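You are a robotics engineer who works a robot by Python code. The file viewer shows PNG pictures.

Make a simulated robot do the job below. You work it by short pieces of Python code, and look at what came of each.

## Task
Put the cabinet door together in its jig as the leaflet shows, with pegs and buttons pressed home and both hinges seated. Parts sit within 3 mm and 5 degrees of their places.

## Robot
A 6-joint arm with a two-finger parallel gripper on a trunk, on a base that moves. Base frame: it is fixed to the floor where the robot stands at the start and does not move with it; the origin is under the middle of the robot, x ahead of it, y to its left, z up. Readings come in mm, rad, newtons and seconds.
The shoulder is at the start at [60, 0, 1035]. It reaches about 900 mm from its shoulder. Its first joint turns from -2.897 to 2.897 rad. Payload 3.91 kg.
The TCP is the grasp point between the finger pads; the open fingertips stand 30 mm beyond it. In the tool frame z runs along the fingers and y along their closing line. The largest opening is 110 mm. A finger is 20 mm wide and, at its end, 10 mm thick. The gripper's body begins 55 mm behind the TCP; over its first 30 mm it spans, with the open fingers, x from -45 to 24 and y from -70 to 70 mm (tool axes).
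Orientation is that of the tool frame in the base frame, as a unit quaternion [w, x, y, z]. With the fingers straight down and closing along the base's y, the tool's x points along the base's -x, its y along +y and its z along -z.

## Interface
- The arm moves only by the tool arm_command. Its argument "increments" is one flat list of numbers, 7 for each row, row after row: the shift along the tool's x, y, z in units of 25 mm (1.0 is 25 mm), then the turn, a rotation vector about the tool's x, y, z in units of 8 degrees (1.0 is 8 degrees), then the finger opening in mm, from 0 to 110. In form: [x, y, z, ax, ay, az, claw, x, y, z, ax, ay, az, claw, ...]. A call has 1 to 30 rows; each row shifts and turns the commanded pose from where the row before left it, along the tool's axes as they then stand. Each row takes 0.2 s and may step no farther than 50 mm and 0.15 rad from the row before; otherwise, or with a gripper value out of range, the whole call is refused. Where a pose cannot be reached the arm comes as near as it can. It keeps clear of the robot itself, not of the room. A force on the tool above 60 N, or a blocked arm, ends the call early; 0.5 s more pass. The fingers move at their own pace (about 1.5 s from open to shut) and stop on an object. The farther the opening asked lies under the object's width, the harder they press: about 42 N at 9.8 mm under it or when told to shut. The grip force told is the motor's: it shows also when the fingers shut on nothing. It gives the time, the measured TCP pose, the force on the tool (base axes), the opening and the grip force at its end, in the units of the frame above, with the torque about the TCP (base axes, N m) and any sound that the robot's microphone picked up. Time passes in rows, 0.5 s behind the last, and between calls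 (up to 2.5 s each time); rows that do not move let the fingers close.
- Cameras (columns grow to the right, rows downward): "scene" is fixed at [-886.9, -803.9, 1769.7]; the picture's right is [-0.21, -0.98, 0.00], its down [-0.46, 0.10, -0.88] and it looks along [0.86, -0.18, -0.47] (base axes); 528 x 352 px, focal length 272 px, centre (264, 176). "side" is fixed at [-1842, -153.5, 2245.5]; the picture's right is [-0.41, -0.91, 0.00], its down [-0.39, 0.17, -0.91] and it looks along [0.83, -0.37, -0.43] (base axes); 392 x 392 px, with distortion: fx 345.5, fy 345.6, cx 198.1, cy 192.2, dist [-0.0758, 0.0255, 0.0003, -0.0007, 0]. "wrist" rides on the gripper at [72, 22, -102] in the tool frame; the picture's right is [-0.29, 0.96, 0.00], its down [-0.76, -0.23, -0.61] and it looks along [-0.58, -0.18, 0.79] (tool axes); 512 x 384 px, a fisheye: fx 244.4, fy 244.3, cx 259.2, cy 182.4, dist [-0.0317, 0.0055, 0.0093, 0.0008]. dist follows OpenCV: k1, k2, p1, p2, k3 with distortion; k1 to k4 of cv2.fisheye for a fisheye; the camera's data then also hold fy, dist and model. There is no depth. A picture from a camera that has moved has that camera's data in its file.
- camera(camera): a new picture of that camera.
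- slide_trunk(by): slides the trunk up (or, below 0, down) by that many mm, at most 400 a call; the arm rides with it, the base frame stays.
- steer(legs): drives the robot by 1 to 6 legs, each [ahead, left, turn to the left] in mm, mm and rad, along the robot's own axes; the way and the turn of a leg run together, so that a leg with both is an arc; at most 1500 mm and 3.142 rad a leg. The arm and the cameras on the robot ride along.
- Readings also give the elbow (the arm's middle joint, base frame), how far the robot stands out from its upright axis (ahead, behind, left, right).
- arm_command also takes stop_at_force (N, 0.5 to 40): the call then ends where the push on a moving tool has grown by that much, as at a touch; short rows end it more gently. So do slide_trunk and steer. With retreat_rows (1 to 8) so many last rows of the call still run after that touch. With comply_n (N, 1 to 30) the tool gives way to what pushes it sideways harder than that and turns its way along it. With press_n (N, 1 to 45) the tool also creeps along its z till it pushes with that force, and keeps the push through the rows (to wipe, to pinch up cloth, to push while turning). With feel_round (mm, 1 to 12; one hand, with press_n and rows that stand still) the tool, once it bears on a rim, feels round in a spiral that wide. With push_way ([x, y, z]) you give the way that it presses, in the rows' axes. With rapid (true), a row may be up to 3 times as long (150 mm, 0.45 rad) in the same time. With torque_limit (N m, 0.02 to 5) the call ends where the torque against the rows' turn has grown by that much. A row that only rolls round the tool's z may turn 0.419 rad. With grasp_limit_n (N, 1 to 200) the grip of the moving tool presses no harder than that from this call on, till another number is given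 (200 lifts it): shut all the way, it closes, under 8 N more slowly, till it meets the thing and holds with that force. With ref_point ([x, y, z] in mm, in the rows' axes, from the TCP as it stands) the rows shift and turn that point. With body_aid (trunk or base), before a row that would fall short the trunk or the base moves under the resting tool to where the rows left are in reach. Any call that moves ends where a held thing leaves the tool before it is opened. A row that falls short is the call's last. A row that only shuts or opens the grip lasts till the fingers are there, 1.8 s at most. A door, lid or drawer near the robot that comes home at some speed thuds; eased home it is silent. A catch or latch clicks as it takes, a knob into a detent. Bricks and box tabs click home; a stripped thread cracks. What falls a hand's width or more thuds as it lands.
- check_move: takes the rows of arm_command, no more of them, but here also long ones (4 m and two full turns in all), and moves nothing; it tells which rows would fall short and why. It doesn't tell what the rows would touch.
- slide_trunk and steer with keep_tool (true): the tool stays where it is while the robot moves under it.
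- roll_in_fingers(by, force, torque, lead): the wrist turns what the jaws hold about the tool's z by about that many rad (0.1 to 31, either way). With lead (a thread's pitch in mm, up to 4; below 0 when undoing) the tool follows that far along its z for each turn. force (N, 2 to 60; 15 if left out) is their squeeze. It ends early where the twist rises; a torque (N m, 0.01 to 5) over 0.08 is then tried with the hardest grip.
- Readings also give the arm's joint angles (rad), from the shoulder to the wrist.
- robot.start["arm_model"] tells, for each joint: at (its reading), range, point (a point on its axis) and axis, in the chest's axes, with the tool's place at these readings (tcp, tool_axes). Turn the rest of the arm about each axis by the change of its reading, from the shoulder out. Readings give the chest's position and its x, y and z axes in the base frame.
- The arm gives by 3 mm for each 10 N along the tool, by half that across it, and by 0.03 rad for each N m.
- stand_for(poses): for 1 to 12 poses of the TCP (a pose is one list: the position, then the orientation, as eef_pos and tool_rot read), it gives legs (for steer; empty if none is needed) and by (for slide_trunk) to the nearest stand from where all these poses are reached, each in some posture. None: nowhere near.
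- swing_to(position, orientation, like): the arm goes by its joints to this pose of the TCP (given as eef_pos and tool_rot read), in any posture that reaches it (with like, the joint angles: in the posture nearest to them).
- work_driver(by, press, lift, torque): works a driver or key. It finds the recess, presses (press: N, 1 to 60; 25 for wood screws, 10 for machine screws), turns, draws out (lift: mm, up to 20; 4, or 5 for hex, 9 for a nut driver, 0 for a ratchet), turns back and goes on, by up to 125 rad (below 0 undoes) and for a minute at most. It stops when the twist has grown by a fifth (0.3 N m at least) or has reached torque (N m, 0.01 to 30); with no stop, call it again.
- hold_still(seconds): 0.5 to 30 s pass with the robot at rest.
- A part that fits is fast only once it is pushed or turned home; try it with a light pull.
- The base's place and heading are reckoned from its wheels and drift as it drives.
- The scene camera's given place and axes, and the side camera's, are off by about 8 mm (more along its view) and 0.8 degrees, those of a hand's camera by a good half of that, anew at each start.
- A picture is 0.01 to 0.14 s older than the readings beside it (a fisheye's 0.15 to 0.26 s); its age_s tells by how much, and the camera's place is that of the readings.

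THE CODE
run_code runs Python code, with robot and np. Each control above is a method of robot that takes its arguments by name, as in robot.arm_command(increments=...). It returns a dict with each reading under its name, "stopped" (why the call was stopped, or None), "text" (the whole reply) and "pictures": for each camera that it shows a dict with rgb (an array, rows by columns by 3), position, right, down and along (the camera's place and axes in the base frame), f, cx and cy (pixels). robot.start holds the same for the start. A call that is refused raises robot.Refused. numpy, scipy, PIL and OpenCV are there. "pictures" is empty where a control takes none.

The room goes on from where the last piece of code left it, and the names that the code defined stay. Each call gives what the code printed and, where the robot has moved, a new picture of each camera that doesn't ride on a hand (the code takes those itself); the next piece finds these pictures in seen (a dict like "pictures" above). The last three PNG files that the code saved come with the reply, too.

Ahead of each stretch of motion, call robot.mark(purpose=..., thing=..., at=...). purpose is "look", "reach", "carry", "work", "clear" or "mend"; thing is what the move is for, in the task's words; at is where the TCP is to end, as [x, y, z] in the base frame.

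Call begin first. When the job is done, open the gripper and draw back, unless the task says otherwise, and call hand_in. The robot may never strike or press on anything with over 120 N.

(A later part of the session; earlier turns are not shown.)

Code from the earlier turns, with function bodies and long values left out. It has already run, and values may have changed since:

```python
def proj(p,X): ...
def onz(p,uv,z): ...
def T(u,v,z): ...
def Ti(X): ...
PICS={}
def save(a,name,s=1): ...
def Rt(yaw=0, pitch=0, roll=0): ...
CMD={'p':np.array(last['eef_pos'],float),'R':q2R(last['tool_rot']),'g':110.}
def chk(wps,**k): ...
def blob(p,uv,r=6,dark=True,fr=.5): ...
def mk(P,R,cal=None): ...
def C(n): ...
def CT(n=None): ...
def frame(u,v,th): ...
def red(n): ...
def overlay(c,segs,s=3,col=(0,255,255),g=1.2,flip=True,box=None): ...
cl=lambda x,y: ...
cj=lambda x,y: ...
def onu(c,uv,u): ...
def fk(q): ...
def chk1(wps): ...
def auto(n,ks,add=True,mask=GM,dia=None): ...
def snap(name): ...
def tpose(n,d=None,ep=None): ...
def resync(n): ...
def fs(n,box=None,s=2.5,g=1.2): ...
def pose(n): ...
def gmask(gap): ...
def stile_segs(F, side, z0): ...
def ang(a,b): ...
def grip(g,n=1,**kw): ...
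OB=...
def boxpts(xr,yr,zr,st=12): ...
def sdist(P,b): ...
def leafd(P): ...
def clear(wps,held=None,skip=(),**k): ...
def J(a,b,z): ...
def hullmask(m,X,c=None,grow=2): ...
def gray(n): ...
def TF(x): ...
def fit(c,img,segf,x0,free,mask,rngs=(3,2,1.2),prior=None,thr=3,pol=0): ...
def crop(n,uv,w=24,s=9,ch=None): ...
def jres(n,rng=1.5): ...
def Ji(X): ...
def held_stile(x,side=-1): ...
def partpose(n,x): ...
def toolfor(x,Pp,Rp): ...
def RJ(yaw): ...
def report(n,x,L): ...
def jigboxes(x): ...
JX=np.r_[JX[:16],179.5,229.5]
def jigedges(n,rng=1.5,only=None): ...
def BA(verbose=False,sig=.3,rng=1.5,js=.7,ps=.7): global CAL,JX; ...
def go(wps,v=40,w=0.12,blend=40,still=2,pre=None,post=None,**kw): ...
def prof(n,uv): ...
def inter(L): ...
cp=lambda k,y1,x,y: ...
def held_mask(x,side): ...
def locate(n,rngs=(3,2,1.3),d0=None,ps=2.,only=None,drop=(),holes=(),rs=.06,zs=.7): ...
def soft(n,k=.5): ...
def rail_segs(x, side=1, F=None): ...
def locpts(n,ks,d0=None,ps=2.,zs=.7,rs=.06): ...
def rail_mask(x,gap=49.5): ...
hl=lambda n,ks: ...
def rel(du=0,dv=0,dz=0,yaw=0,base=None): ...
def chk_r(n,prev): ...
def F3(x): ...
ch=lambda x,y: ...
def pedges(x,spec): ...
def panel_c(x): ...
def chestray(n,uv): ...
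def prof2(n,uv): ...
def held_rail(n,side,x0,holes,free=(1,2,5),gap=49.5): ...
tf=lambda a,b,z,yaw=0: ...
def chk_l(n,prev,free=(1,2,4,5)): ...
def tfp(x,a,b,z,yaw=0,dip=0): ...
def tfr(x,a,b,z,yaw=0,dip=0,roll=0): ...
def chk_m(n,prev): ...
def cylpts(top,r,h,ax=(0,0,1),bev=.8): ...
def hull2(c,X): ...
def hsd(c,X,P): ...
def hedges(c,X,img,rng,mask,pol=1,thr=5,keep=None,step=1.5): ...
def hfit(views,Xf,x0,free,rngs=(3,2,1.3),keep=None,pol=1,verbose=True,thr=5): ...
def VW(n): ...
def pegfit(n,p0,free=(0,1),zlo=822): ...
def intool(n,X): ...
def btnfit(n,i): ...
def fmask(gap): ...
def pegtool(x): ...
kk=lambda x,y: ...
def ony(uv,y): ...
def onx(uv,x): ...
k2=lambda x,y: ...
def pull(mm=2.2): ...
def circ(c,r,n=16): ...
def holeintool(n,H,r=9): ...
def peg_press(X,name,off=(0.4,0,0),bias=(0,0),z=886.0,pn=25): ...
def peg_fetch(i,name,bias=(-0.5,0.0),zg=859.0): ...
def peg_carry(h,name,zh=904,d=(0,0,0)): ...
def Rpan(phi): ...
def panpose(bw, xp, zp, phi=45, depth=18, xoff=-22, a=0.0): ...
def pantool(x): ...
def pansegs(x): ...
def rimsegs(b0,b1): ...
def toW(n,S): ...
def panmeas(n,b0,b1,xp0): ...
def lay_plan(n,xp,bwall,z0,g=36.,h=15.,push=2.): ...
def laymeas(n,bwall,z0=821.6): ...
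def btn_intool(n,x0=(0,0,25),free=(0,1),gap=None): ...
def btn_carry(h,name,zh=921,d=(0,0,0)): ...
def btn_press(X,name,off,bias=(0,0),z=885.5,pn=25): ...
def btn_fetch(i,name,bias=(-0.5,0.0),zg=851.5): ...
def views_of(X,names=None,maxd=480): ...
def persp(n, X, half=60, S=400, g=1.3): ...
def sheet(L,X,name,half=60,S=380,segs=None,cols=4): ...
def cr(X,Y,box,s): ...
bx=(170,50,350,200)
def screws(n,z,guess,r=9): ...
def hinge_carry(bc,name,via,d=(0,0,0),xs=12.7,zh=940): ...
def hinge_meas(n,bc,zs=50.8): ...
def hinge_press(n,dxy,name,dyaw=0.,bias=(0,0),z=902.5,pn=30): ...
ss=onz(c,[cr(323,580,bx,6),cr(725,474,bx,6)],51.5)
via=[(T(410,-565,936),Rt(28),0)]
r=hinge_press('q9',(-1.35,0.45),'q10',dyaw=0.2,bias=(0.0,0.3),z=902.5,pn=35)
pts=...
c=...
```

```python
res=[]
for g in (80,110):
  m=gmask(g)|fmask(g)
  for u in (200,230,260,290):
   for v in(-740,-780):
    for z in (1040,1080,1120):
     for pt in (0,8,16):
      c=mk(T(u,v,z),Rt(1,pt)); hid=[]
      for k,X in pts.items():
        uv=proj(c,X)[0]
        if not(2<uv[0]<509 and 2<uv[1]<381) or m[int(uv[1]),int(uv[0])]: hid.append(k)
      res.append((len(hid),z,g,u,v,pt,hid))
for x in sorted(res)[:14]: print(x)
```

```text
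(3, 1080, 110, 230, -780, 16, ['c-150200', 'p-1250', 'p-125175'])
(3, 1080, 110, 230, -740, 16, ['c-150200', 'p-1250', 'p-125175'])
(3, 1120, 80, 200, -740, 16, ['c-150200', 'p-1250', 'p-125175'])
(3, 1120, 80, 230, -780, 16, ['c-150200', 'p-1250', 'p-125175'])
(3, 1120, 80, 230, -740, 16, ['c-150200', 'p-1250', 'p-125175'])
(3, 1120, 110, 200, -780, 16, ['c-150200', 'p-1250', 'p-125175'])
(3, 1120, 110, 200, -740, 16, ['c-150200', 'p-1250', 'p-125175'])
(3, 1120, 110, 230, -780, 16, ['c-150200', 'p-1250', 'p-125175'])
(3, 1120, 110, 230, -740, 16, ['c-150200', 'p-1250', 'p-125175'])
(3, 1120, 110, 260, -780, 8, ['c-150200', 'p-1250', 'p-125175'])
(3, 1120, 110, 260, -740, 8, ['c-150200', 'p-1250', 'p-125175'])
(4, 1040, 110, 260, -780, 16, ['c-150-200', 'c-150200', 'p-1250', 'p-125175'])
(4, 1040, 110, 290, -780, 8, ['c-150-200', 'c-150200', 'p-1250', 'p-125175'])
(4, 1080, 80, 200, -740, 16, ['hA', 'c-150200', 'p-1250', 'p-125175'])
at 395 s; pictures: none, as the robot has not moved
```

```python
pc=Ti(CMD['p'])
OB['hB']=((360,390),(-726,-660),(830,893)); OB.pop('hingeA',None); OB.pop('hingeB',None)
w=[(T(pc[0]-0.7,pc[1],950),Rt(1.2),46),(T(225,-755,1085),Rt(1,13),110)]
g0=CMD['g'];CMD['g']=42; clear(w,blend=20,skip=('jig','hB')); rr=chk(w,blend=20); CMD['g']=g0
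if 'every row' in rr['text']:
    robot.mark(purpose='clear',thing='hinge',at=w[-1][0].round(1).tolist())
    grip(42,1)
    r=go(w,blend=20,still=3); print(r['text'])
    snap('z1'); save(fs('z1',s=3),'z1.png')
```

```text
{}
9 every row is in reach
stop None | t 396.0 | tab [ 379.443 -692.71   887.4  ] | F [-0.3, -0.6, -0.3] M [0.05, -0.01, -0.01] | gap 42.1 0.2 | q [0.414, 0.836, 0.0, 1.307, -0.002, 1.002, -0.41]
stop None | t 399.2 | tab [ 227.74  -754.658 1083.1  ] | F [0.6, 0.1, 0.3] M [0.01, 0.02, 0.01] | gap 109.9 0.1 | q [0.775, 0.25, 0.0, 1.571, 0.173, 1.157, -0.82]
   mean force: [0.1, 0.0, 0.05]
  err [ 2.7  0.3 -1.9] [-0.02 -0.34 -0.16]
t: 399.2
eef_pos: [737.3, -785.0, 1083.1]
tool_rot: [0.115, -0.137, 0.984, 0.015]
ft_force: [0.6, 0.1, 0.3]
mean force: [0.1, 0.0, 0.05]
wrist_torque: [0.01, 0.02, 0.01]
finger_gap: 109.9
grasp_force: 0.1
joint angles: [0.775, 0.25, 0.0, 1.571, 0.173, 1.157, -0.82]
elbow: [411.9, -651.0, 1394.4]
joints allow a turn about the tool's z of: [3.84, -2.094]
trunk travel left (down, up): [-475.0, 115.0]
robot x, y, heading: [297.2, -643.4, 0.289]
stands out: [409.0, 296.0, 296.0, 336.0]
chest position: [298.6, -638.4, 1034.4]
chest axes: [[0.9589, 0.2838, -0.0003], [-0.2838, 0.9589, 0.0], [0.0003, 0.0, 1.0]]
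at 399 s; pictures: scene, side, z1.png
```

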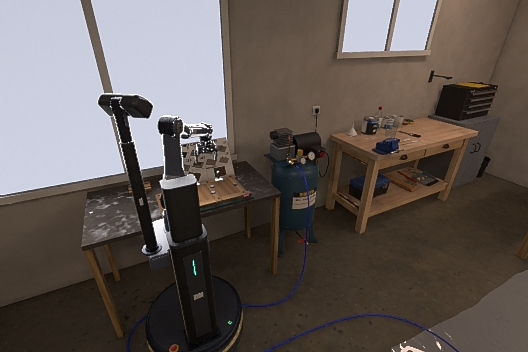

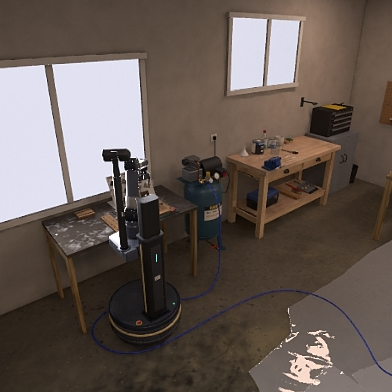

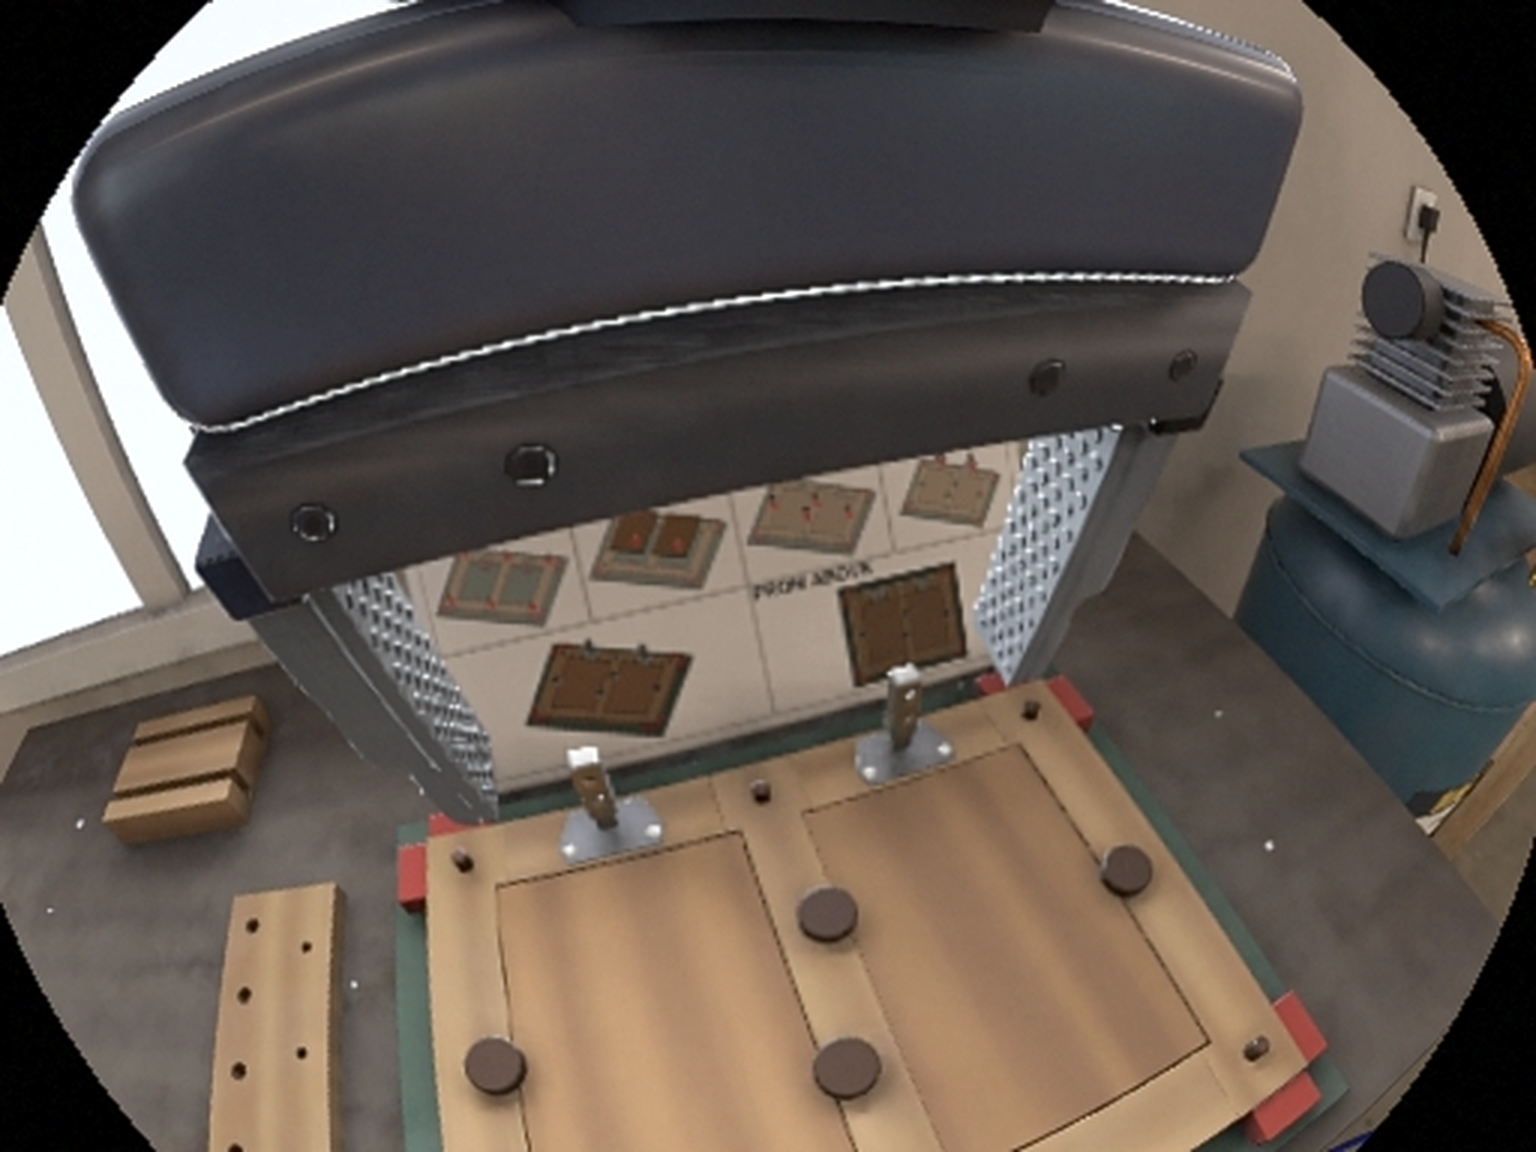

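```python
snap('z1'); c=C('z1')
# features relative to nominal
out=[]
for nm,X,r_,dk in [(f'btn{i}',J(a,b,840.6),13,True) for i,(a,b) in enumerate(((0,166),(-40,9),(40,-9),(0,-166)))]+[(f'scr{b}',J(118.5,b,836.5),5,False) for b in(111.5,63.5,-63.5,-111.5)]:
    uv,rad=blob(PICS['z1'],proj(c,X)[0],r_,dark=dk); print(nm,(Ji(onz(c,[uv],X[2])[0])-Ji(X)).round(1)[:2])
B=np.array(jigboxes(JX)); print(B.shape)
S=rimsegs(17,158)[:4]+rimsegs(-158,-17)[:4]
Q=[J(-150,-200,832.6),J(150,-200,832.6),J(150,200,832.6),J(-150,200,832.6)]; S+=[(Q[k],Q[(k+1)%4]) for k in range(4)]
for a in(-125,125):
    for b in(-175,0,175): S+=circ(J(a,b,842.6),5)
for a,b in((0,166),(-40,9),(40,-9),(0,-166)): S+=circ(J(a,b,840.7),15,24)
for b in(111.5,63.5,-63.5,-111.5): S+=circ(J(118.5,b,836.5),3.5)
for bx_ in B:
    top_=bx_[np.argsort(-bx_[:,2])[:4]]
    if top_[0,2]>826:
        cc=top_.mean(0); o=np.argsort(np.arctan2(*(top_-cc)[:,:2].T)); t4=top_[o]; S+=[(t4[k],t4[(k+1)%4]) for k in range(4)]
save(overlay(c,S,s=5,box=(55,0,390,175),g=1.1),'z1o.png')
save(fs('z1',box=(180,85,340,170),s=9,g=1.1),'z1h.png')
```

```text
btn0 [-3.5 -0.9]
btn1 [-1.4  1.2]
btn2 [-2.6  1. ]
btn3 [-2.5  4.2]
scr111.5 [1.1 0.6]
scr63.5 [1.1 0.1]
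scr-63.5 [0.9 2. ]
scr-111.5 [0.1 2.5]
(13, 8, 3)
at 399 s; pictures: z1o.png, z1h.png
```

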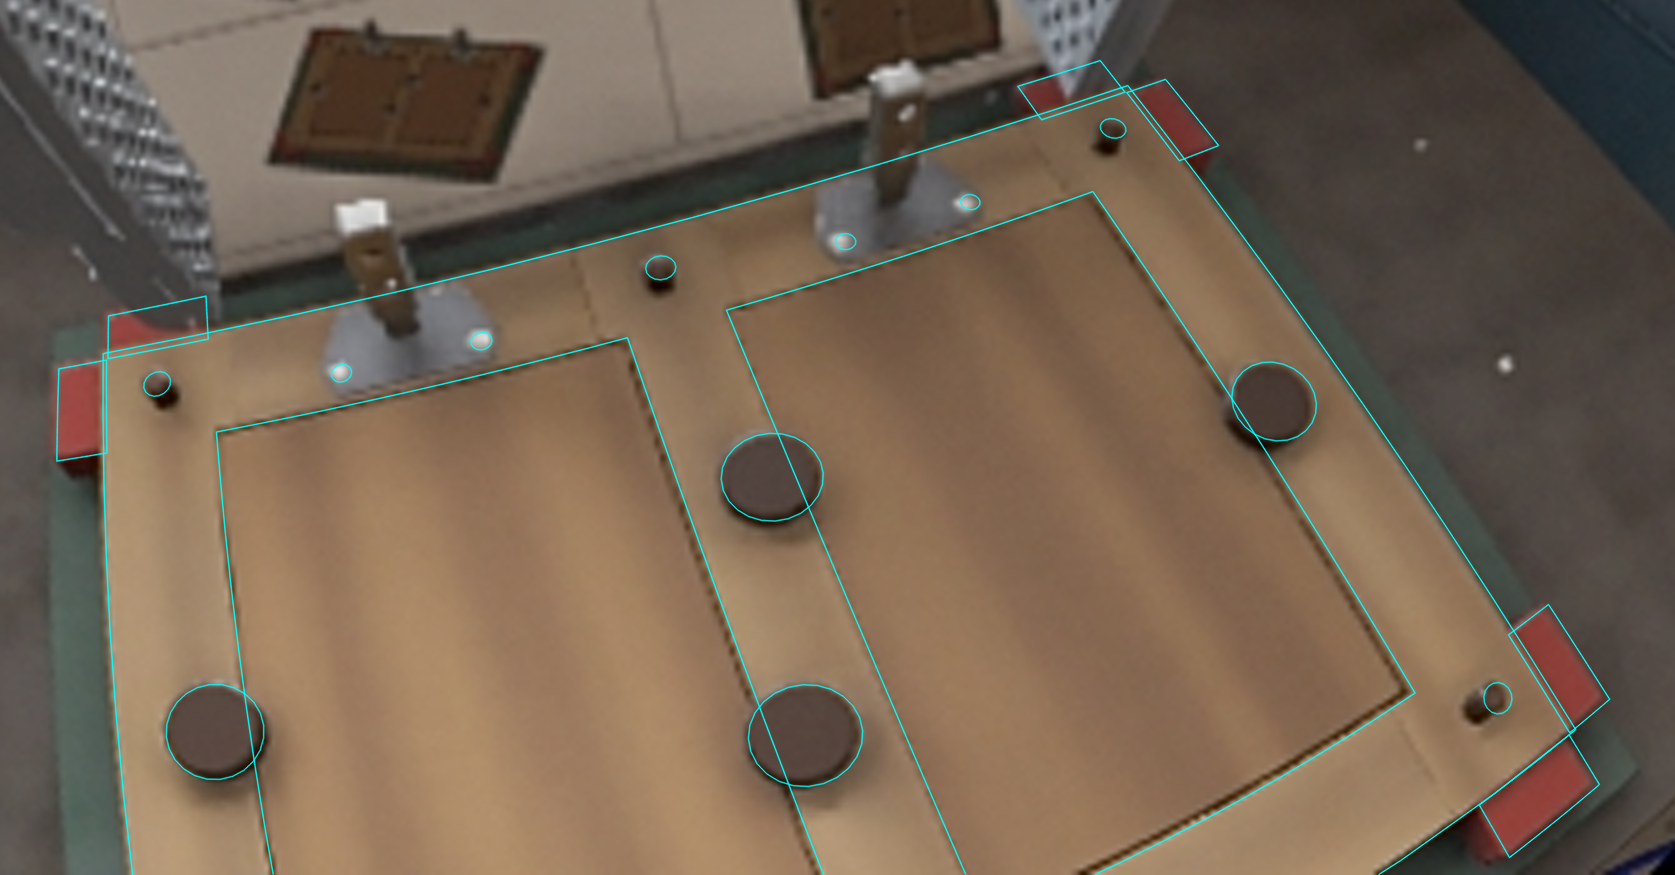

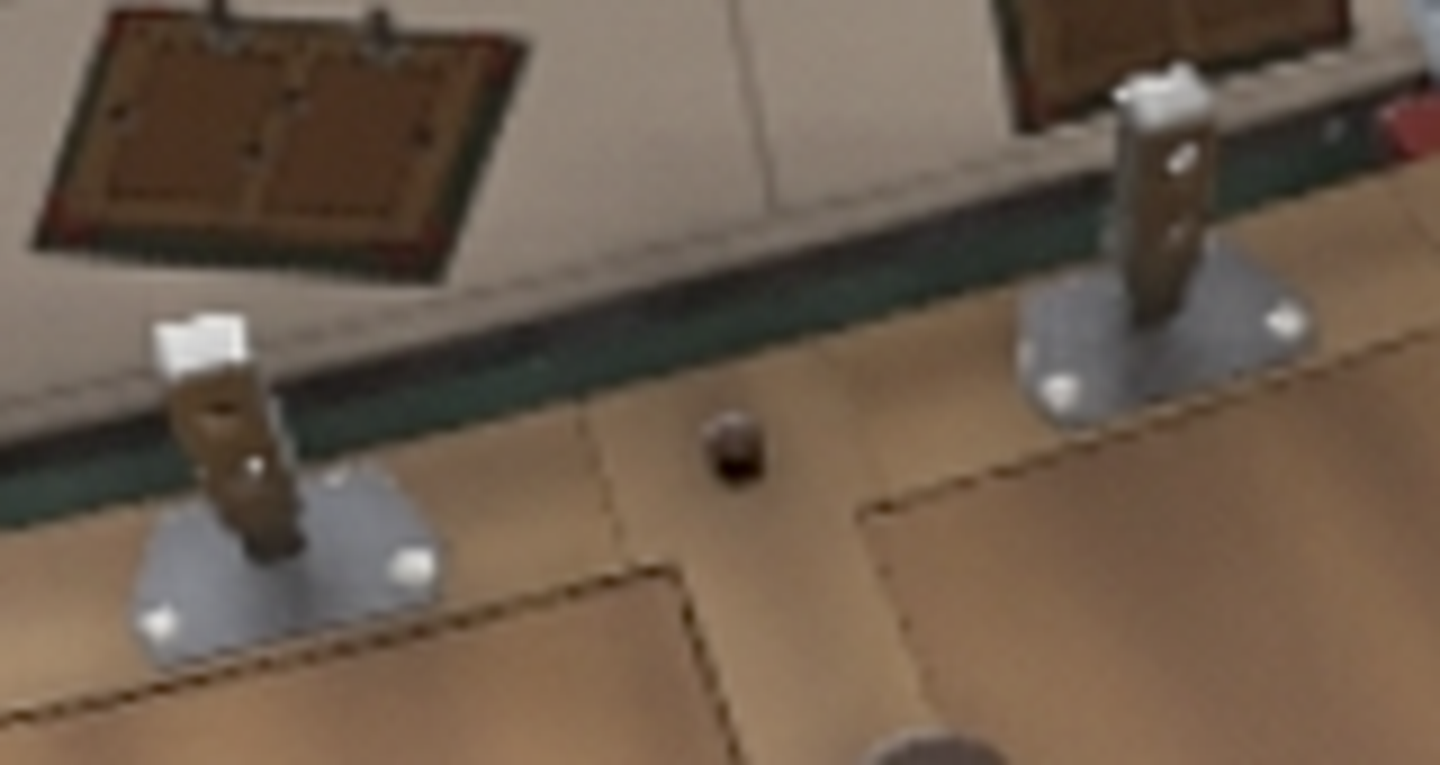

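Request:
hand_in()

```text
Handed in.
```

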